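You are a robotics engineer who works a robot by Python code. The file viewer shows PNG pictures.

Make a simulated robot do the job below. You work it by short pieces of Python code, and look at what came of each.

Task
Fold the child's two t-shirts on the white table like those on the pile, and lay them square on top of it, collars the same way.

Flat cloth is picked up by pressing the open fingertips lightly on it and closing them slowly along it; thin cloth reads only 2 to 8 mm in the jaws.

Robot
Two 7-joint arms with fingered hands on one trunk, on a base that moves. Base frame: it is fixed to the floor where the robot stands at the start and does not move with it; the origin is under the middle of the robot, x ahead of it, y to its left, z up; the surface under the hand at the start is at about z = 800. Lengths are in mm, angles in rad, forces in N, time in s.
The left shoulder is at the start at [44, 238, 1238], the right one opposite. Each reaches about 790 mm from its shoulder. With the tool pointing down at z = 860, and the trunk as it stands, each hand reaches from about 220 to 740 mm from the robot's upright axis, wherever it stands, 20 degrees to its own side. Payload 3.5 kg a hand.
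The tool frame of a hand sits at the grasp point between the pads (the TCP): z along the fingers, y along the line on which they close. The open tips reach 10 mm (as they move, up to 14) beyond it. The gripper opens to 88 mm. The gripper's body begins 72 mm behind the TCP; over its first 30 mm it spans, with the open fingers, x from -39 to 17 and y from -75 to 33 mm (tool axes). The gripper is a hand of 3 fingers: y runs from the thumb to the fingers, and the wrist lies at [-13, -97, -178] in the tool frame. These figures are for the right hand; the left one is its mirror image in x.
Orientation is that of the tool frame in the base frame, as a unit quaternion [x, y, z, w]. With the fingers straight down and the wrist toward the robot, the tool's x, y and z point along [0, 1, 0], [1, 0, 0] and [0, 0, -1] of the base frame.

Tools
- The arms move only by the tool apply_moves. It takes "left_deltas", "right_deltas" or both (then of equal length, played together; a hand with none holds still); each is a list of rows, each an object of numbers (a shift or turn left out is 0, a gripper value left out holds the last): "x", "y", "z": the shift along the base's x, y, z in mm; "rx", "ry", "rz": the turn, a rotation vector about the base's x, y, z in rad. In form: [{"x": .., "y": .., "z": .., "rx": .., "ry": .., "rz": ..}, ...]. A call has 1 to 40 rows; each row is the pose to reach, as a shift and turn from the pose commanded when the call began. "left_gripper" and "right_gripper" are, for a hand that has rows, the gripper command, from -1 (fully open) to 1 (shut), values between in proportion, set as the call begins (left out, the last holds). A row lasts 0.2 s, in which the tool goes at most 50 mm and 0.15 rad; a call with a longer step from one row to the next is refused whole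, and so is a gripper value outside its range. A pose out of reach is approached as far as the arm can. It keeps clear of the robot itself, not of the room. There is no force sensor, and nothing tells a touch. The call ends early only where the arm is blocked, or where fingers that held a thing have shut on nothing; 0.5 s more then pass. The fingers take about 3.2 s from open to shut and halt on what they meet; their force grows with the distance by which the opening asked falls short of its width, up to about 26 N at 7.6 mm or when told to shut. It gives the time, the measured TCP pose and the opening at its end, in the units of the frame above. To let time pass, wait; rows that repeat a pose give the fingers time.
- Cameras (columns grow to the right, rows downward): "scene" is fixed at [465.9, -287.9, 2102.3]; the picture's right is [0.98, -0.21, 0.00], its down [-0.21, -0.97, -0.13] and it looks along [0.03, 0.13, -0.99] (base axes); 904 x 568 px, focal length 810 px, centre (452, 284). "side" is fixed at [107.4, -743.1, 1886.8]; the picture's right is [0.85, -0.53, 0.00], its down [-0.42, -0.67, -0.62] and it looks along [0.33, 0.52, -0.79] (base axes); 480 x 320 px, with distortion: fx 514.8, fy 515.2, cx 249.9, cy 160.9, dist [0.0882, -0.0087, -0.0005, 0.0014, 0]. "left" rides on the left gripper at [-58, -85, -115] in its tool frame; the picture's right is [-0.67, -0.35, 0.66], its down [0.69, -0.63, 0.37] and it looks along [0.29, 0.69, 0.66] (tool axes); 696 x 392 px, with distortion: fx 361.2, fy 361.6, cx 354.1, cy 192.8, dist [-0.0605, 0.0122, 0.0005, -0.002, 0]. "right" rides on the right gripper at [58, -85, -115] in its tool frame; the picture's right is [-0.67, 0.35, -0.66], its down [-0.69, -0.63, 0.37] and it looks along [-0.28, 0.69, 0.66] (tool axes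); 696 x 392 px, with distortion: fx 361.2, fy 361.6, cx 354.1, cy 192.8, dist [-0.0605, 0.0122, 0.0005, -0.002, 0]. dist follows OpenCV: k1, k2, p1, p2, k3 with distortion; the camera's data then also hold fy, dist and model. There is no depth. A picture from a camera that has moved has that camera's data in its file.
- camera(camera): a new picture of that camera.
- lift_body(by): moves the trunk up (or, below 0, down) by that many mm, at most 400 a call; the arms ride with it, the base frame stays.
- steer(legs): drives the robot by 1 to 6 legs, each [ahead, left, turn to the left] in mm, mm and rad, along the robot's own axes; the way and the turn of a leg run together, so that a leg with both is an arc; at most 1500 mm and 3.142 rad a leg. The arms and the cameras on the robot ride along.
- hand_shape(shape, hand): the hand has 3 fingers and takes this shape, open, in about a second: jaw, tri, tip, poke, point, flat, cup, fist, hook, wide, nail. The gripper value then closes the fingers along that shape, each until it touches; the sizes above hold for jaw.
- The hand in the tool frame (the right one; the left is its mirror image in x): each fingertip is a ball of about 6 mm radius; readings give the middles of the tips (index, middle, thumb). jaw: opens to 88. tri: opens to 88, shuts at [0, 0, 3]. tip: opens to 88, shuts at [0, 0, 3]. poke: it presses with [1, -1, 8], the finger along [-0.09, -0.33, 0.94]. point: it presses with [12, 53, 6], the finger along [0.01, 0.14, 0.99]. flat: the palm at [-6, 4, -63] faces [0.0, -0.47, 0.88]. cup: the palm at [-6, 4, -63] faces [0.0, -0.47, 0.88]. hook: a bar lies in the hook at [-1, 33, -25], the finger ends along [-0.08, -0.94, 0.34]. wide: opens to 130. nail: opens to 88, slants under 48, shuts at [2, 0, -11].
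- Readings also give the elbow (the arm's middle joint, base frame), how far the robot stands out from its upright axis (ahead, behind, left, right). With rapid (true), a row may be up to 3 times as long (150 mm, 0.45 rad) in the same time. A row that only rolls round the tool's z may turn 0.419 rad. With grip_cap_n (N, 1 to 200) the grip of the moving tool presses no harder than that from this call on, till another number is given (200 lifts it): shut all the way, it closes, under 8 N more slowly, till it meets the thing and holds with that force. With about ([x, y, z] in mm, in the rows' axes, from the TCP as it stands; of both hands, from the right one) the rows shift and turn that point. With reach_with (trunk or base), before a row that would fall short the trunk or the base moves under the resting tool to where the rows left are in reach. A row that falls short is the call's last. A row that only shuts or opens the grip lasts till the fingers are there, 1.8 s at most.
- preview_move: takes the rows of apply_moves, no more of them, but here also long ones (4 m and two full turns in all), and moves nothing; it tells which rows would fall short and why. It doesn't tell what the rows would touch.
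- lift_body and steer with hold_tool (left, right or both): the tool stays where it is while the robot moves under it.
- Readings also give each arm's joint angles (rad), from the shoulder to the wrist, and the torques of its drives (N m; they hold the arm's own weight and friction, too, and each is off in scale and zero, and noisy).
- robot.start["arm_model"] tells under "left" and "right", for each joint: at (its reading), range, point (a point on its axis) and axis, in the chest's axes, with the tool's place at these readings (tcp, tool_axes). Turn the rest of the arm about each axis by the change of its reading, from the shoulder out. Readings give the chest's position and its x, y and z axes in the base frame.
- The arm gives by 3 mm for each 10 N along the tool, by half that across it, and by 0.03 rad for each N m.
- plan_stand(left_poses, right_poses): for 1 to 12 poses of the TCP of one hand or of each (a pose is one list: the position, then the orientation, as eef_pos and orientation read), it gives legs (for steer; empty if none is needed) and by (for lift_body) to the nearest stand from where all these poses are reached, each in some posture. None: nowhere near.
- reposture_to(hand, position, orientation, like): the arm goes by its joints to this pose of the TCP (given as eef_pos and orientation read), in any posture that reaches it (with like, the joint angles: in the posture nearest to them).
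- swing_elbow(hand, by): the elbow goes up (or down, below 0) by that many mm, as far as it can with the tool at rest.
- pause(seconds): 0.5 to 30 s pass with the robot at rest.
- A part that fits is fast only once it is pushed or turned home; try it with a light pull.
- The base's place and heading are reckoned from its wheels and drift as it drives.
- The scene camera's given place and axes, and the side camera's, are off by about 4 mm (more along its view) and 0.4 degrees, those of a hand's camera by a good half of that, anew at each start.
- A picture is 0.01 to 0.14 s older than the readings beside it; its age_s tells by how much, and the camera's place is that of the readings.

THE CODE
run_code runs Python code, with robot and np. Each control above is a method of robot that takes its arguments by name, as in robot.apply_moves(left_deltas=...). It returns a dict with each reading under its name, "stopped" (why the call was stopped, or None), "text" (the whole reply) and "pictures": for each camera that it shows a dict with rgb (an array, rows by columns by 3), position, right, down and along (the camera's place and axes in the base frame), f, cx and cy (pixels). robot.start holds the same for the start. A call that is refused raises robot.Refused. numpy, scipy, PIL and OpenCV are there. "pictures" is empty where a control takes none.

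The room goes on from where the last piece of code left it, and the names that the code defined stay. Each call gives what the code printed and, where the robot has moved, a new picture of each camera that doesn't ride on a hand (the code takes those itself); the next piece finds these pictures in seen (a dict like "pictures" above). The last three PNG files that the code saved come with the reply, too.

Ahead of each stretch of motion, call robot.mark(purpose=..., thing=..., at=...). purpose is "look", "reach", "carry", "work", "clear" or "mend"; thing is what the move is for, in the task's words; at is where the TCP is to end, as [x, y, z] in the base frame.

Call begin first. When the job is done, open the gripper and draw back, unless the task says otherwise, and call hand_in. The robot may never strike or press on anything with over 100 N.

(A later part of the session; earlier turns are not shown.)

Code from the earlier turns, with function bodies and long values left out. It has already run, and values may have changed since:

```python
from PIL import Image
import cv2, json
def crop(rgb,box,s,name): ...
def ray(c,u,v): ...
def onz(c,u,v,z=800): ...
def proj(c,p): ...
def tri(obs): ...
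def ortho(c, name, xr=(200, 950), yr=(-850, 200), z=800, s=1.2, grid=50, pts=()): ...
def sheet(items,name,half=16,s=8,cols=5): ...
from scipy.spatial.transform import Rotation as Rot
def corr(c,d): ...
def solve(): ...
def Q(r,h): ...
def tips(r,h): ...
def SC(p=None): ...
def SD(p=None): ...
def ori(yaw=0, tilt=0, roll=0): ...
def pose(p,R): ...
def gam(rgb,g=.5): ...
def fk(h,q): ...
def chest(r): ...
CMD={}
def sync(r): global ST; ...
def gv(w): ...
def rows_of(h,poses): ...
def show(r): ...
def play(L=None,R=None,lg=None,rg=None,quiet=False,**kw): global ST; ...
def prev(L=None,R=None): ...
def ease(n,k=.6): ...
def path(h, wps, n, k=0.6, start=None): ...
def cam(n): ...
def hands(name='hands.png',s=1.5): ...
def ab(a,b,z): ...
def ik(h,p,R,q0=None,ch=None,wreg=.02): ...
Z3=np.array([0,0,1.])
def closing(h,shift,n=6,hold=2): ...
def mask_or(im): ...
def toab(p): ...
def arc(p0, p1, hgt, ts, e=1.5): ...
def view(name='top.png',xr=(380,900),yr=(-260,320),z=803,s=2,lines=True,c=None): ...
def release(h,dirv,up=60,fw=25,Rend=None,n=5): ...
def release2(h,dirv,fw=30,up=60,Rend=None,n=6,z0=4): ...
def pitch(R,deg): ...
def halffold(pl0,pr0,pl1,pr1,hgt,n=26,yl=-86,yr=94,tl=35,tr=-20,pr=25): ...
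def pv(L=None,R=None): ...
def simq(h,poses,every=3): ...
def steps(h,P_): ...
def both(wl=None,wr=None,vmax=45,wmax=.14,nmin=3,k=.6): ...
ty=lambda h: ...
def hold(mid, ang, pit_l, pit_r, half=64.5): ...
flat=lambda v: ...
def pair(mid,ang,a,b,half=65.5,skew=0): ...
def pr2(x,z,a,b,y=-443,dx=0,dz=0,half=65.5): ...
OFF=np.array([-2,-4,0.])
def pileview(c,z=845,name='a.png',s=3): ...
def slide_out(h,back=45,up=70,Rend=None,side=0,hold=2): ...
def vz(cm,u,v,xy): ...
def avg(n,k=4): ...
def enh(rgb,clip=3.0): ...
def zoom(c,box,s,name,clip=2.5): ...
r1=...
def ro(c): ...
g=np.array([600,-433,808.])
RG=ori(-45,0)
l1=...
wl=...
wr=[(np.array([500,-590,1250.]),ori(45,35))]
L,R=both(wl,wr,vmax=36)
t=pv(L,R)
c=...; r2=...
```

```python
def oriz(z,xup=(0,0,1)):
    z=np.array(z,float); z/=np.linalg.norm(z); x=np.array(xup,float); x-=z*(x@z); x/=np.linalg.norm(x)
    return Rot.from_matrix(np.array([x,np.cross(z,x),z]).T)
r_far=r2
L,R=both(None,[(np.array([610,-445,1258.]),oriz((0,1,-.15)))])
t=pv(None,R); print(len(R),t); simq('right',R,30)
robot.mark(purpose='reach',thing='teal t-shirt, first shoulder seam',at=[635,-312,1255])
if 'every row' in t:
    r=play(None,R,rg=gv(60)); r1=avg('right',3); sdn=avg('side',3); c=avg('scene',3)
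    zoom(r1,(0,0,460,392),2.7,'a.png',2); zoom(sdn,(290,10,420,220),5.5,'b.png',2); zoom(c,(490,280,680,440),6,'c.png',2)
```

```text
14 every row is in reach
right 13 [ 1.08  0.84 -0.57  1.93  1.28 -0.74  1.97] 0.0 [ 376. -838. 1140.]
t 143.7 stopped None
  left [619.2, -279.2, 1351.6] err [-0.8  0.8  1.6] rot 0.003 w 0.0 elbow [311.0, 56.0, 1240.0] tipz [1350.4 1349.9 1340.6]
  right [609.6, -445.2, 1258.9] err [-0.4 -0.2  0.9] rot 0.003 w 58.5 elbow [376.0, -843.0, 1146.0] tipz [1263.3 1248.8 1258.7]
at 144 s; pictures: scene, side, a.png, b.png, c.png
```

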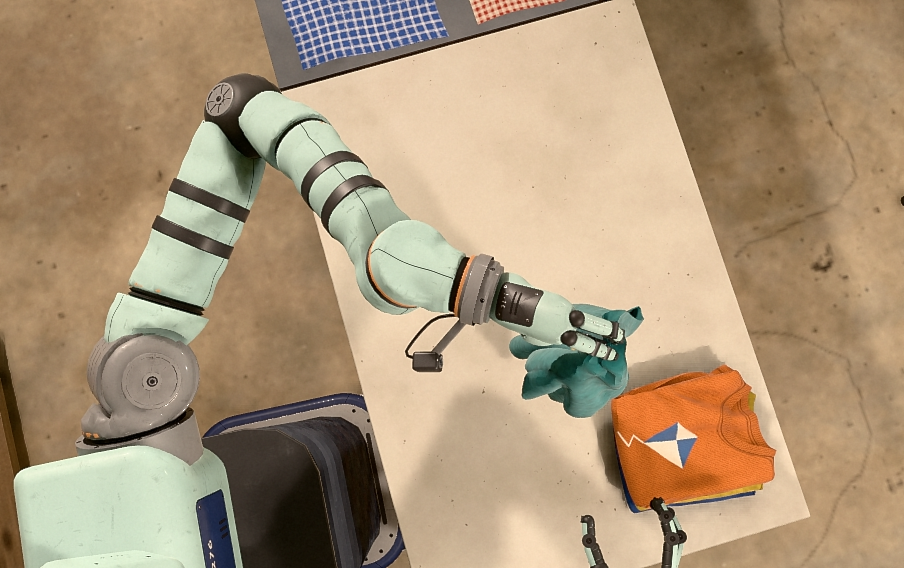

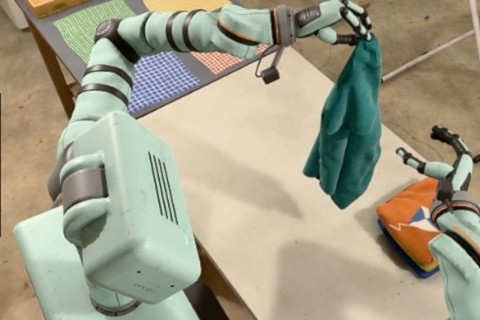

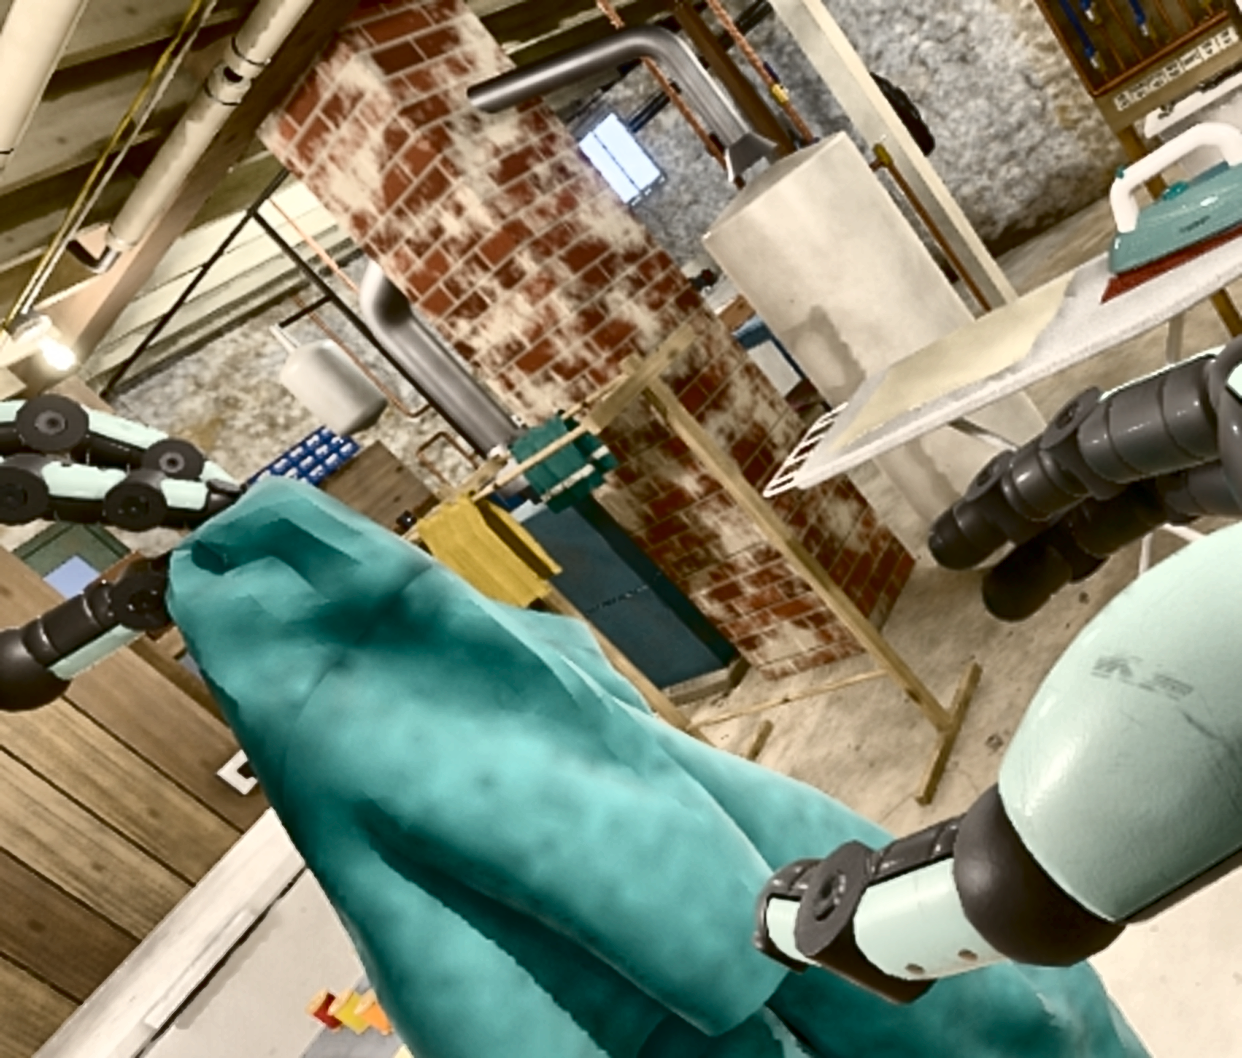

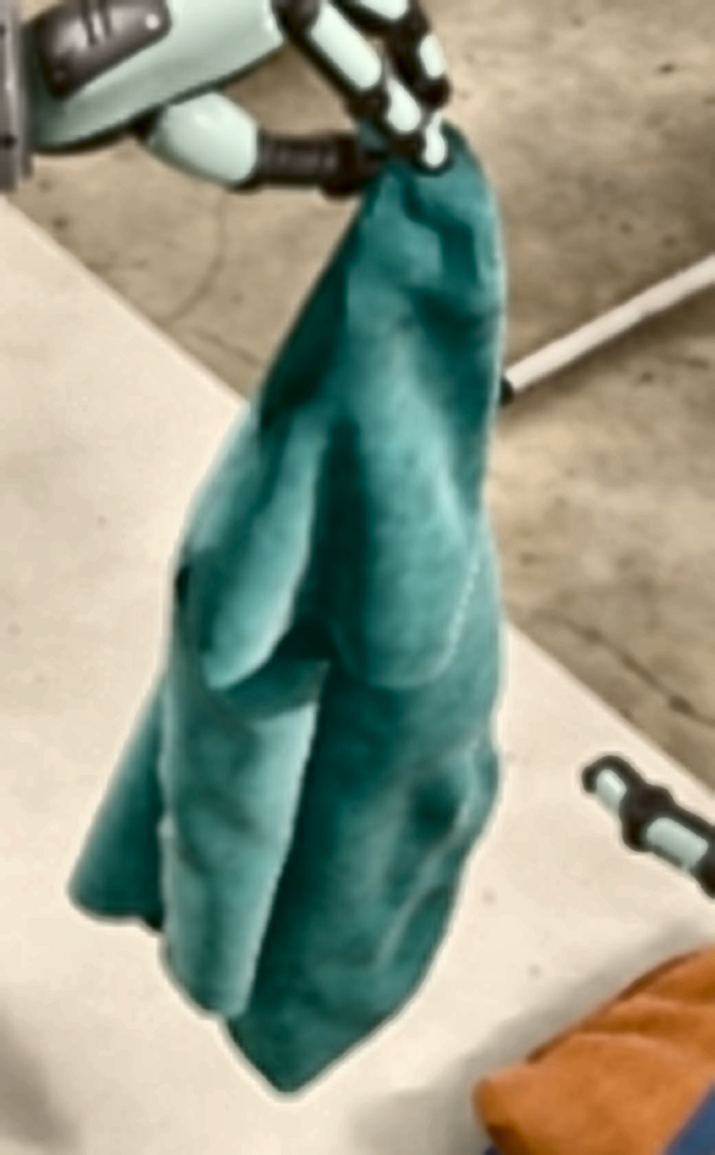

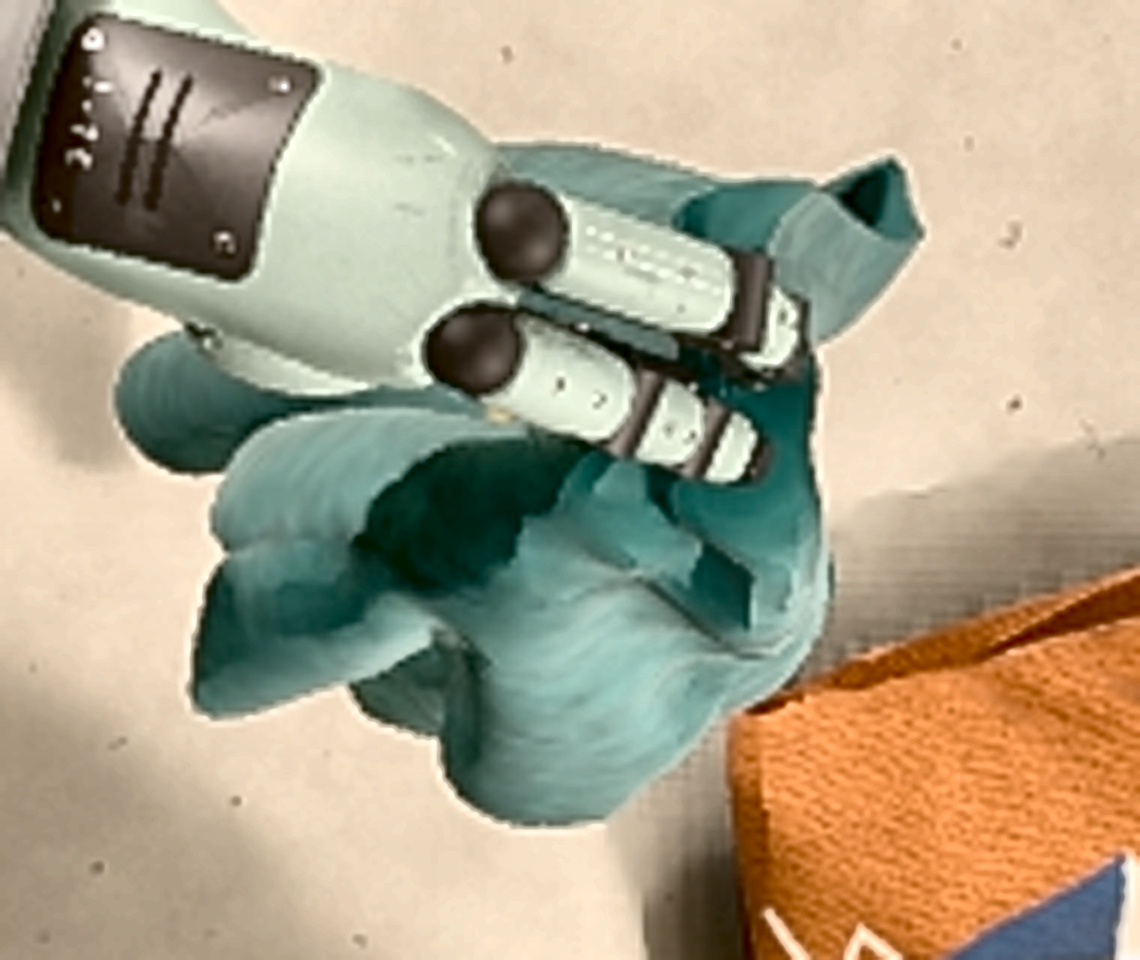

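```python
def upright(c,tgt,f=900,W=620,H=900,clip=2,pts=()):
    o=np.array(c['position'],float); al=np.array(tgt,float)-o; al/=np.linalg.norm(al)
    rt=np.cross(al,[0,0,1.]); rt/=np.linalg.norm(rt); dn=np.cross(al,rt)
    uu,vv=np.meshgrid(np.arange(W),np.arange(H))
    p=o+100*(al+((uu-W/2)/f)[...,None]*rt+((vv-H/2)/f)[...,None]*dn)
    uv=proj(c,p).astype(np.float32)
    d=p-o; bad=(d@np.array(c['along']))/np.linalg.norm(d,axis=-1)<.6
    im=cv2.remap(np.ascontiguousarray(c['rgb']),uv[...,0],uv[...,1],cv2.INTER_CUBIC); im[bad]=0
    if clip: im=enh(gam(im,.75),clip)
    vc=dict(position=o,right=rt,down=dn,along=al,f=f,cx=W/2,cy=H/2,rgb=im)
    for q in pts:
        u,v=proj(vc,q); cv2.circle(im,(int(u),int(v)),4,(255,0,255),1)
    return vc
v1=upright(r1,(620,-290,1250),f=1000,H=1000); v0=upright(r_far,(620,-290,1120),f=900,H=1000,W=500)
Image.fromarray(np.hstack([v1['rgb'],v0['rgb']])).save('a.png')
```

```text
at 144 s; pictures: a.png
```

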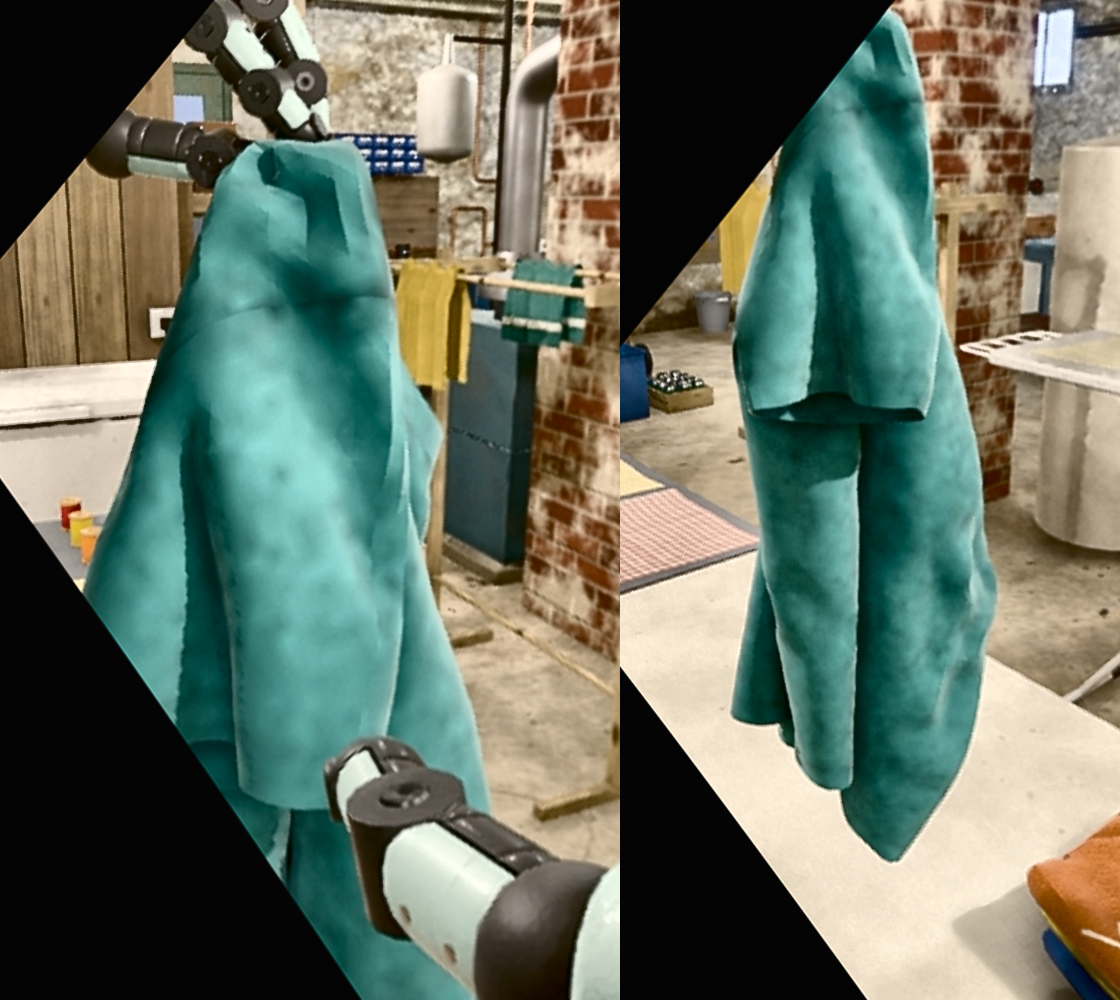

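```python
cs=ro(c); ss=ro(sdn)
print(r1['position'],r_far['position'])
for n,a,b in [('spot',(283,465),(880-620,219)),('valley top',(196,412),(815-620,180)),('seam mid',(300,303),(858-620,112)),('cuff left end of right lobe',(241,792),(848-620,396)),('dent',(272,172),(866-620,28))]:
    print(n,tri([(v1,*a),(v0,*b)]))
print('cuff right',tri([(v0,922-620,418),(cs,490+600/6,280+818/6)]),tri([(v0,922-620,418),(ss,290+445/5.5,10+675/5.5)]))
print('cuff left',tri([(v0,752-620,412),(cs,490+200/6,280+705/6),(ss,290+212/5.5,10+683/5.5)]))
print('N2',tri([(v1,442,432),(cs,490+920/6,280+235/6)]))
# dense match between the two right-camera views over the upper sleeve
def patch_depth(ca,cb,u,v,rng=(150,400),w=22):
    o,d=ray(ca,u,v); best=[]
    uu,vv=np.meshgrid(np.arange(-w,w+1)+u,np.arange(-w,w+1)+v)
    dirs=np.array(ca['along'])+((uu-ca['cx'])/ca['f'])[...,None]*ca['right']+((vv-ca['cy'])/ca['f'])[...,None]*ca['down']
    A=ca['rgb'][vv,uu,1].astype(float); A-=A.mean()
    for t in np.arange(*rng,1.5):
        q=proj(cb,o+dirs*t).astype(np.float32); B=cv2.remap(cb['rgb'][...,1].copy(),q[...,0],q[...,1],cv2.INTER_LINEAR).astype(float); B-=B.mean()
        best.append(((A*B).sum()/np.sqrt((A*A).sum()*(B*B).sum()+1e-6),t))
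    s_,t=max(best); return (o+dirs[w,w]*t).round(0),round(s_,2)
for v in (310,380,440,520):
    print(v,[patch_depth(v1,v0,u,v,rng=(200,320)) for u in (200,250,300,350)])
```

```text
[ 524.4 -549.7 1333.7] [ 361.7 -643.4 1296.6]
spot (array([ 604.29654045, -316.44225915, 1265.97181146]), [array([5.1, 9.4]), array([-3.2, -5.7])])
valley top (array([ 585.67655142, -296.57059306, 1279.49501972]), [array([0.3, 0.6]), array([-0.2, -0.4])])
seam mid (array([ 619.5911744 , -281.96529933, 1306.24675631]), [array([-1.3, -3. ]), array([0.8, 2. ])])
cuff left end of right lobe (array([ 584.10505546, -327.63125471, 1187.74563334]), [array([-10.1, -11.3]), array([6.7, 5.8])])
dent (array([ 603.24634462, -309.79799564, 1338.65363563]), [array([1., 4.]), array([-0.5, -2.5])])
cuff right (array([ 609.89930523, -345.43514133, 1180.21611472]), [array([ 2.9, -0.4]), array([-1.1, -0.5])]) (array([ 612.47562496, -342.94257368, 1179.39363578]), [array([ 3.8, -1. ]), array([-1. ,  0.1])])
cuff left (array([ 542.51227195, -310.02211083, 1186.3127401 ]), [array([ 0.8, -0.5]), array([0.3, 0.1]), array([-0.4,  0.1])])
N2 (array([ 677.83876078, -256.81303385, 1258.09960759]), [array([-4.5,  0.8]), array([1.5, 0.3])])
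310 [(array([ 587., -299., 1306.]), np.float64(0.8)), (array([ 599., -302., 1306.]), np.float64(0.92)), (array([ 613., -302., 1306.]), np.float64(0.99)), (array([ 622., -315., 1307.]), np.float64(0.97))]
380 [(array([ 584., -307., 1290.]), np.float64(0.99)), (array([ 596., -312., 1290.]), np.float64(0.91)), (array([ 611., -307., 1288.]), np.float64(0.99)), (array([ 623., -313., 1289.]), np.float64(0.96))]
440 [(array([ 584., -308., 1275.]), np.float64(0.88)), (array([ 594., -316., 1276.]), np.float64(0.97)), (array([ 609., -312., 1274.]), np.float64(0.94)), (array([ 623., -311., 1272.]), np.float64(0.99))]
520 [(array([ 583., -306., 1253.]), np.float64(0.93)), (array([ 593., -320., 1256.]), np.float64(0.99)), (array([ 605., -322., 1255.]), np.float64(0.65)), (array([ 620., -320., 1253.]), np.float64(0.94))]
at 144 s; pictures: none, as the robot has not moved
```

```python
RG=oriz((0,1,-.12)); g=np.array([607,-295,1277.])
L,R=both(None,[(g+[0,-50,3],RG),(g,RG)],vmax=24)
t=pv(None,R); print(len(R),t)
if 'every row' in t:
    r=play(None,R); r1=cam('right')
    r=play(None,[(g,RG)]*3+[(g+[0,1,0],RG)]*8,rg=1); print(r['right_fingertips'])
    r2=cam('right'); Image.fromarray(np.vstack([enh(r1['rgb'],1.5),enh(r2['rgb'],1.5)])).resize((1044,1176),Image.LANCZOS).save('a.png')
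    sdn=cam('side'); zoom(sdn,(290,0,450,220),5,'b.png',2)
```

```text
9 every row is in reach
t 146.1 stopped None
  left [619.0, -278.6, 1351.6] err [-1.   1.4  1.6] rot 0.003 w 0.0 elbow [311.0, 55.0, 1240.0] tipz [1350.9 1349.9 1340.6]
  right [605.6, -294.0, 1278.2] err [-1.4  1.   1.2] rot 0.008 w 58.5 elbow [428.9, -708.0, 1142.0] tipz [1282.9 1268.3 1277.9]
t 150.9 stopped None
  left [619.0, -278.4, 1351.5] err [-1.   1.6  1.5] rot 0.005 w 0.0 elbow [311.0, 56.0, 1240.0] tipz [1350.4 1349.8 1340.5]
  right [606.6, -293.2, 1278.3] err [-0.4  0.8  1.3] rot 0.008 w 0.0 elbow [429.0, -707.0, 1143.0] tipz [1282.4 1267.9 1276.5]
[[4.6, 2.5, 4.0], [-9.9, 3.6, 4.4], [-1.4, -12.2, 3.5]]
at 151 s; pictures: scene, side, a.png, b.png
```

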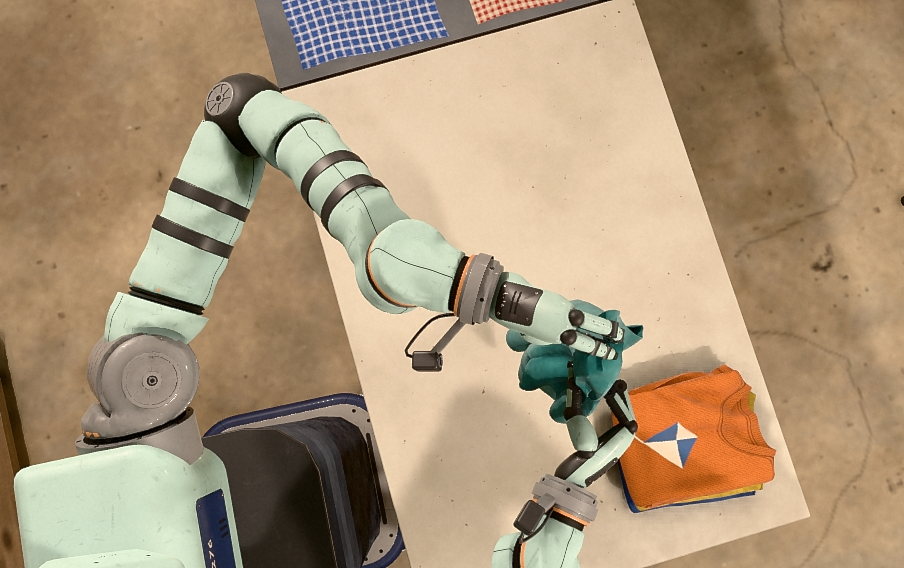

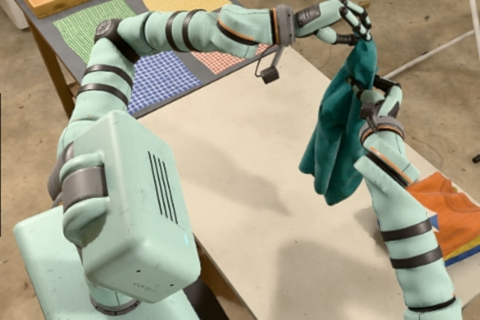

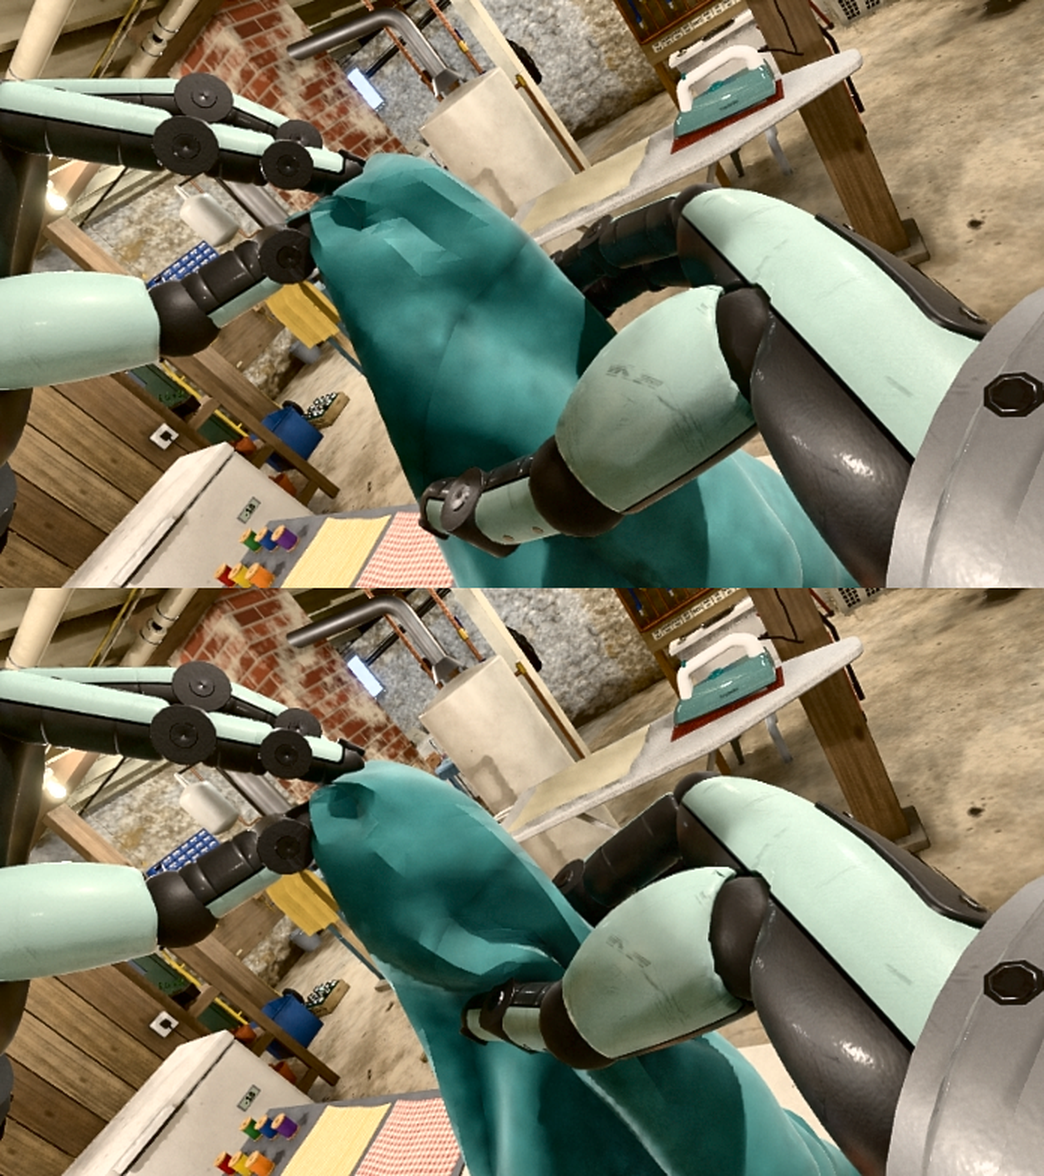

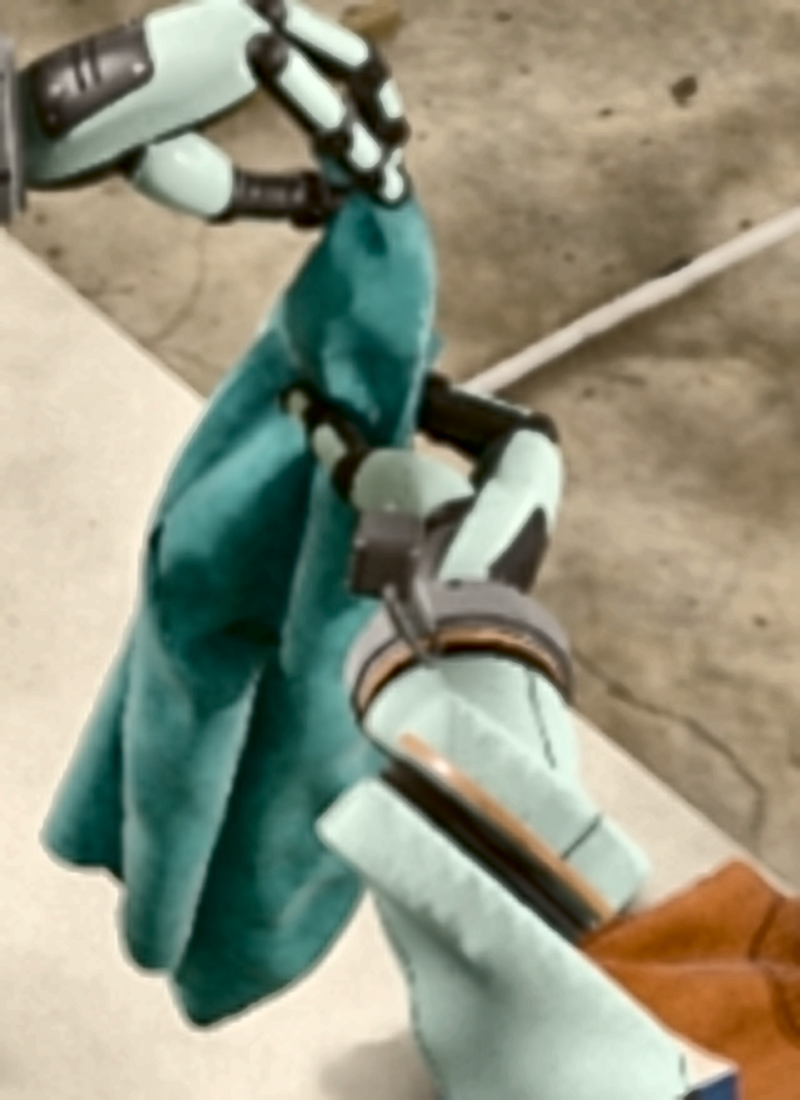

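```python
pl,Rl=CMD['left']; pr_,Rr=CMD['right']
DN=(0,0,-1)
back=-Rl.apply([0,0,1]); back[2]=0; back/=np.linalg.norm(back)
l0=[(pl,Rl)]*2+[(pl+back*6+Z3*2,Rl),(pl+back*18+Z3*5,Rl)]
Lp=l0+path('left',[(pl+back*60+[0,25,8],Rl),(np.array([580,-130,1270.]),oriz((.5,-.85,-.3),(0,1,-1))),(np.array([610,-95,1120.]),oriz((0,-1,-.15),DN))],20,start=l0[-1])
Rp=[(pr_,Rr)]*5+path('right',[(pr_+[0,-15,40],Rr),(np.array([607,-315,1400.]),oriz((0,1,-.5)))],14)
Rp+=[Rp[-1]]*(len(Lp)-len(Rp))
t=pv(Lp,Rp); print(t,steps('left',Lp),steps('right',Rp)); simq('left',Lp,8); simq('right',Rp,30)
```

```text
every row is in reach (np.float64(26.062283608958854), 0.12618551029545527) (np.float64(11.882668239937969), 0.046388250038253684)
left 7 [ 0.85  1.7  -0.26  2.22  0.88 -0.48  1.36] 0.0 [ 211.   95. 1277.]
left 15 [ 0.08  1.59  0.26  2.1   1.22 -0.29  1.63] 0.0 [ 164.  110. 1221.]
left 23 [-1.12  2.54  0.29  1.37  0.84  1.43  1.82] 6.5 [ 304.   10. 1329.]
right 23 [ 1.75  0.55 -0.68  1.46  1.54 -1.3   2.08] 0.0 [ 435. -697. 1296.]
at 151 s; pictures: scene, side
```

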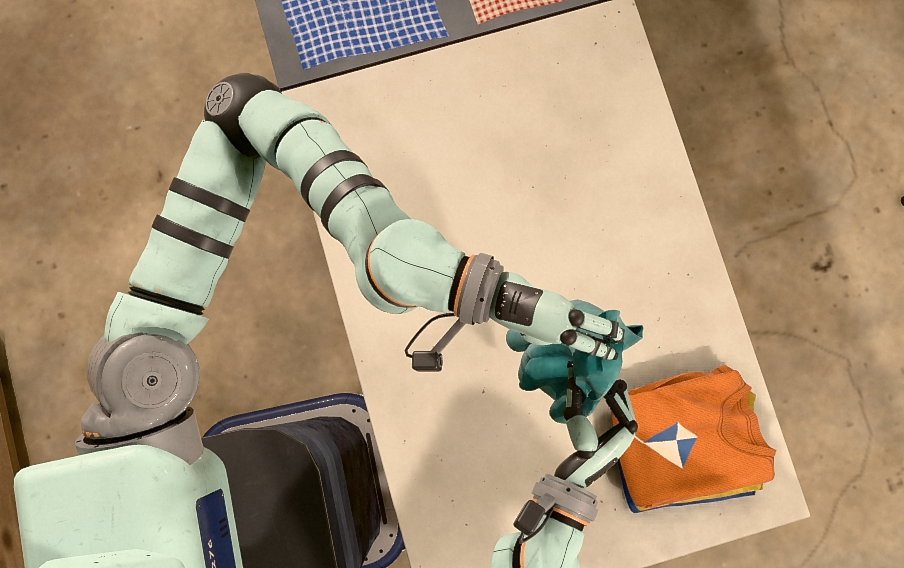

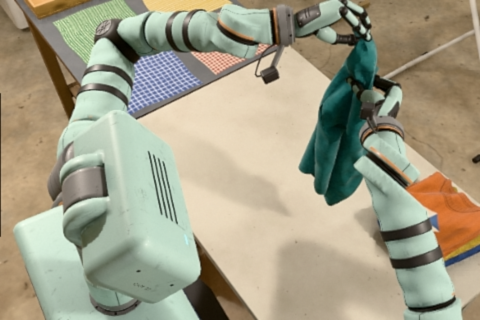

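```python
Lp=l0+path('left',[(pl+back*55+[0,25,8],Rl),(np.array([590,-150,1280.]),oriz((.55,-.85,-.35),(0,1,-.8))),(np.array([610,-100,1170.]),oriz((.15,-1,-.25),(0,.2,-1)))],17,start=l0[-1])
Rp=Rp[:len(Lp)]
t=pv(Lp,Rp); print(t,steps('left',Lp))
robot.mark(purpose='reach',thing='teal t-shirt, second shoulder seam',at=[610,-250,1080])
if 'every row' in t:
    r=play(Lp,Rp,lg=gv(56)); print(r['left_joint angles']); l1=avg('left',3); sdn=avg('side',3); c=avg('scene',3)
    v1=upright(l1,(610,-290,1130),f=620,H=1100,W=620); Image.fromarray(v1['rgb']).save('a.png'); zoom(sdn,(280,0,450,230),5,'b.png',2); zoom(c,(490,250,700,460),5,'c.png',2)
```

```text
every row is in reach (np.float64(23.854063317500092), 0.13471883075993463)
t 156.8 stopped None
  left [608.5, -98.4, 1171.8] err [-1.5  1.6  1.8] rot 0.004 w 55.4 elbow [205.0, 97.0, 1261.0] tipz [1175.8 1163.  1170.2]
  right [606.0, -314.2, 1401.5] err [-1.   0.8  1.5] rot 0.003 w 0.0 elbow [433.0, -700.0, 1300.0] tipz [1403.8 1390.7 1398.7]
[0.789, 1.728, -0.881, 1.714, 0.033, 0.604, 2.681]
at 157 s; pictures: scene, side, a.png, b.png, c.png
```

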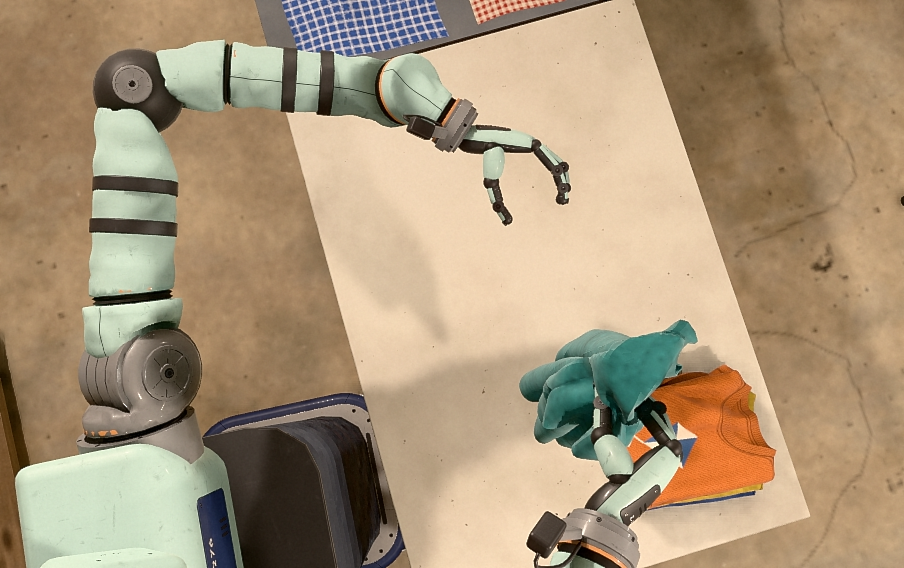

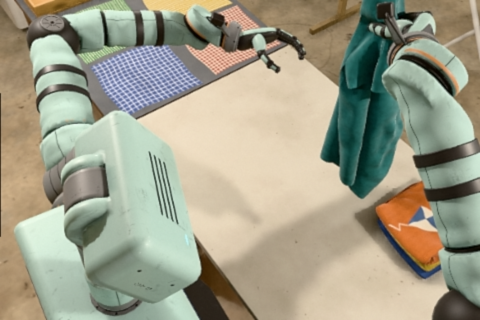

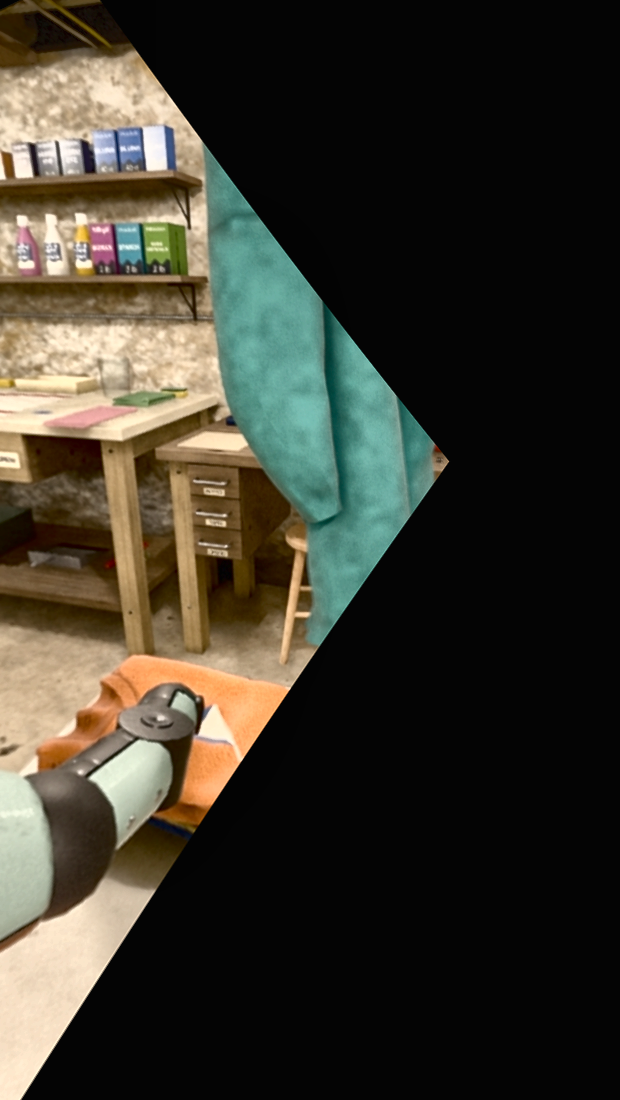

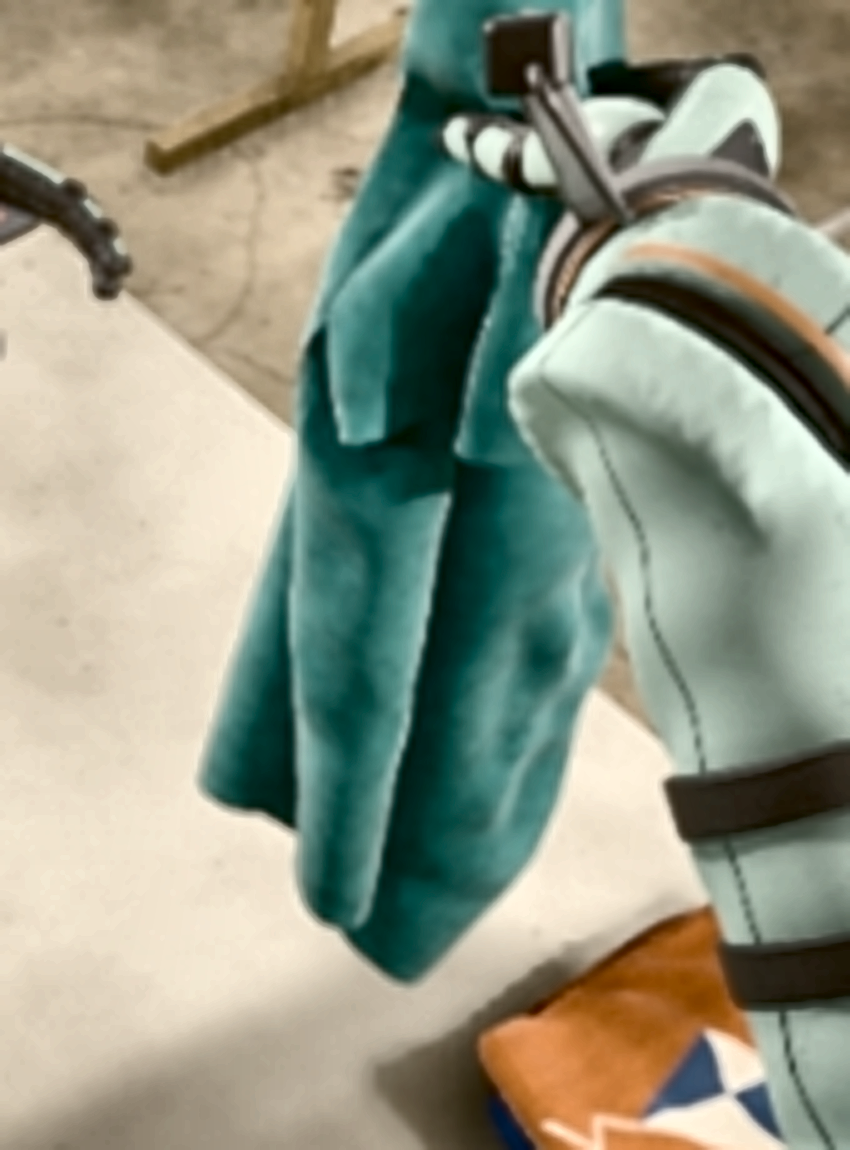

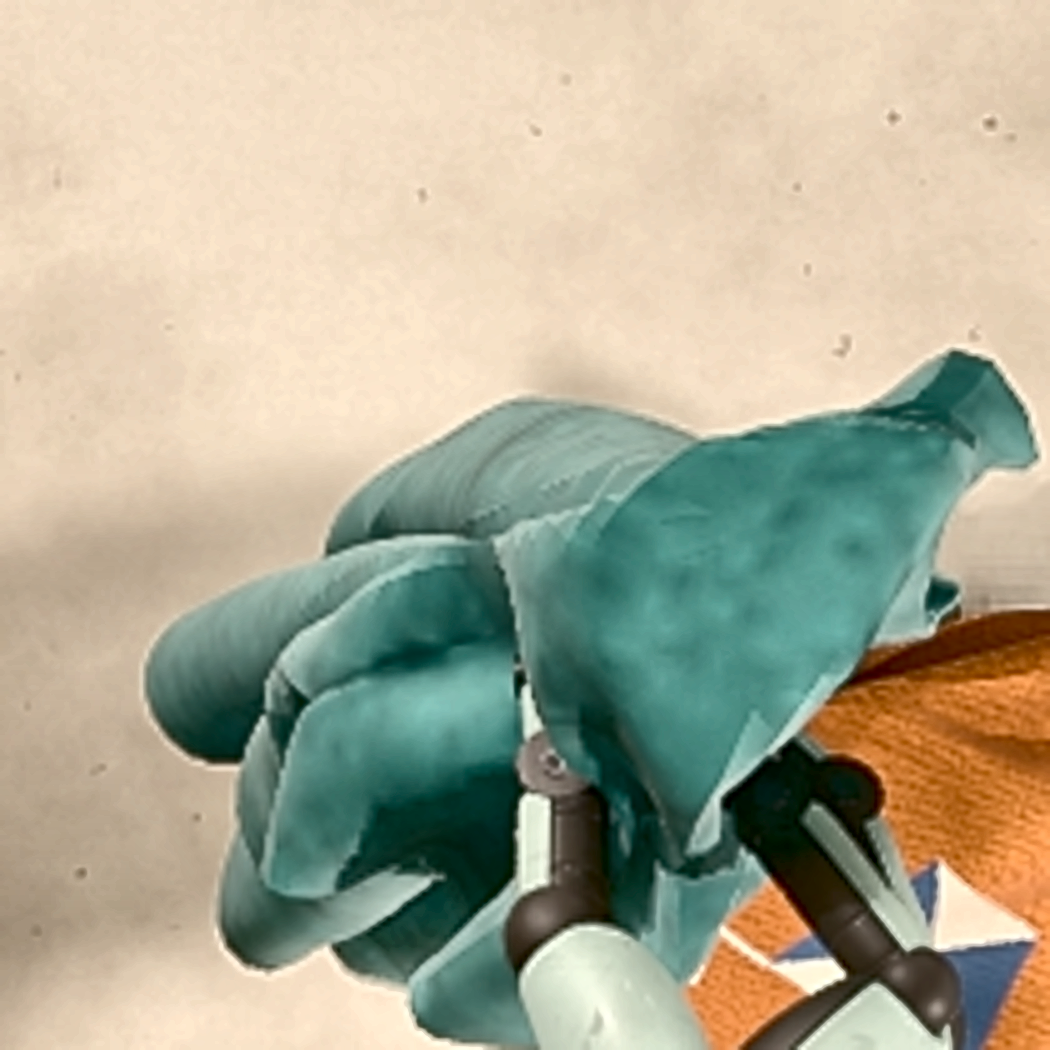

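```python
robot.mark(purpose='carry',thing='teal t-shirt to the free part of the table',at=[600,-130,1400])
r=robot.steer(legs=[[-64,400,0.01]]); sync(r); show(r); print(r['robot x, y, heading'])
L,R=both([(np.array([540,140,1190.]),oriz((.2,-1,-.2),(.3,0,-1)))],[(np.array([600,-130,1405.]),ori(20,35))],vmax=22,wmax=.1)
t=pv(L,R); print(len(L),t); simq('right',R,30); simq('left',L,30)
if 'every row' in t and r['stopped'] is None:
    r=play(L,R); l1=avg('left',3); sdn=avg('side',3); c=avg('scene',3); r1=cam('right')
    v1=upright(l1,(610,-110,1170),f=620,H=1000,W=620); Image.fromarray(v1['rgb']).save('a.png'); zoom(sdn,(200,0,400,220),5,'b.png',2); zoom(c,(440,100,660,330),5,'c.png',2)
```

```text
t 160.4 stopped None
  left [550.0, 308.1, 1171.1] err [0. 0. 0.] rot 0.0 w 55.4 elbow [147.0, 504.0, 1261.0] tipz [1175.1 1162.3 1169.5]
  right [547.3, 92.8, 1401.2] err [0. 0. 0.] rot 0.0 w 0.0 elbow [373.0, -294.0, 1300.0] tipz [1403.5 1389.5 1398.4]
[30.5, -26.4, -0.012]
17 every row is in reach
right 16 [ 1.72  0.96 -0.68  1.63  1.48 -1.5   1.13] 0.0 [ 331. -403. 1315.]
left 16 [ 0.73  1.38 -0.63  2.07  0.2  -0.08  2.53] 0.0 [ 202.  492. 1177.]
t 165.4 stopped None
  left [539.9, 138.6, 1190.3] err [-0.1 -1.4  0.3] rot 0.003 w 55.4 elbow [198.0, 489.0, 1178.0] tipz [1203.1 1191.1 1179.8]
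  right [599.8, -131.6, 1405.2] err [-0.2 -1.6  0.2] rot 0.002 w 0.0 elbow [330.0, -407.0, 1317.0] tipz [1403.4 1403.9 1396.2]
at 166 s; pictures: scene, side, a.png, b.png, c.png
```

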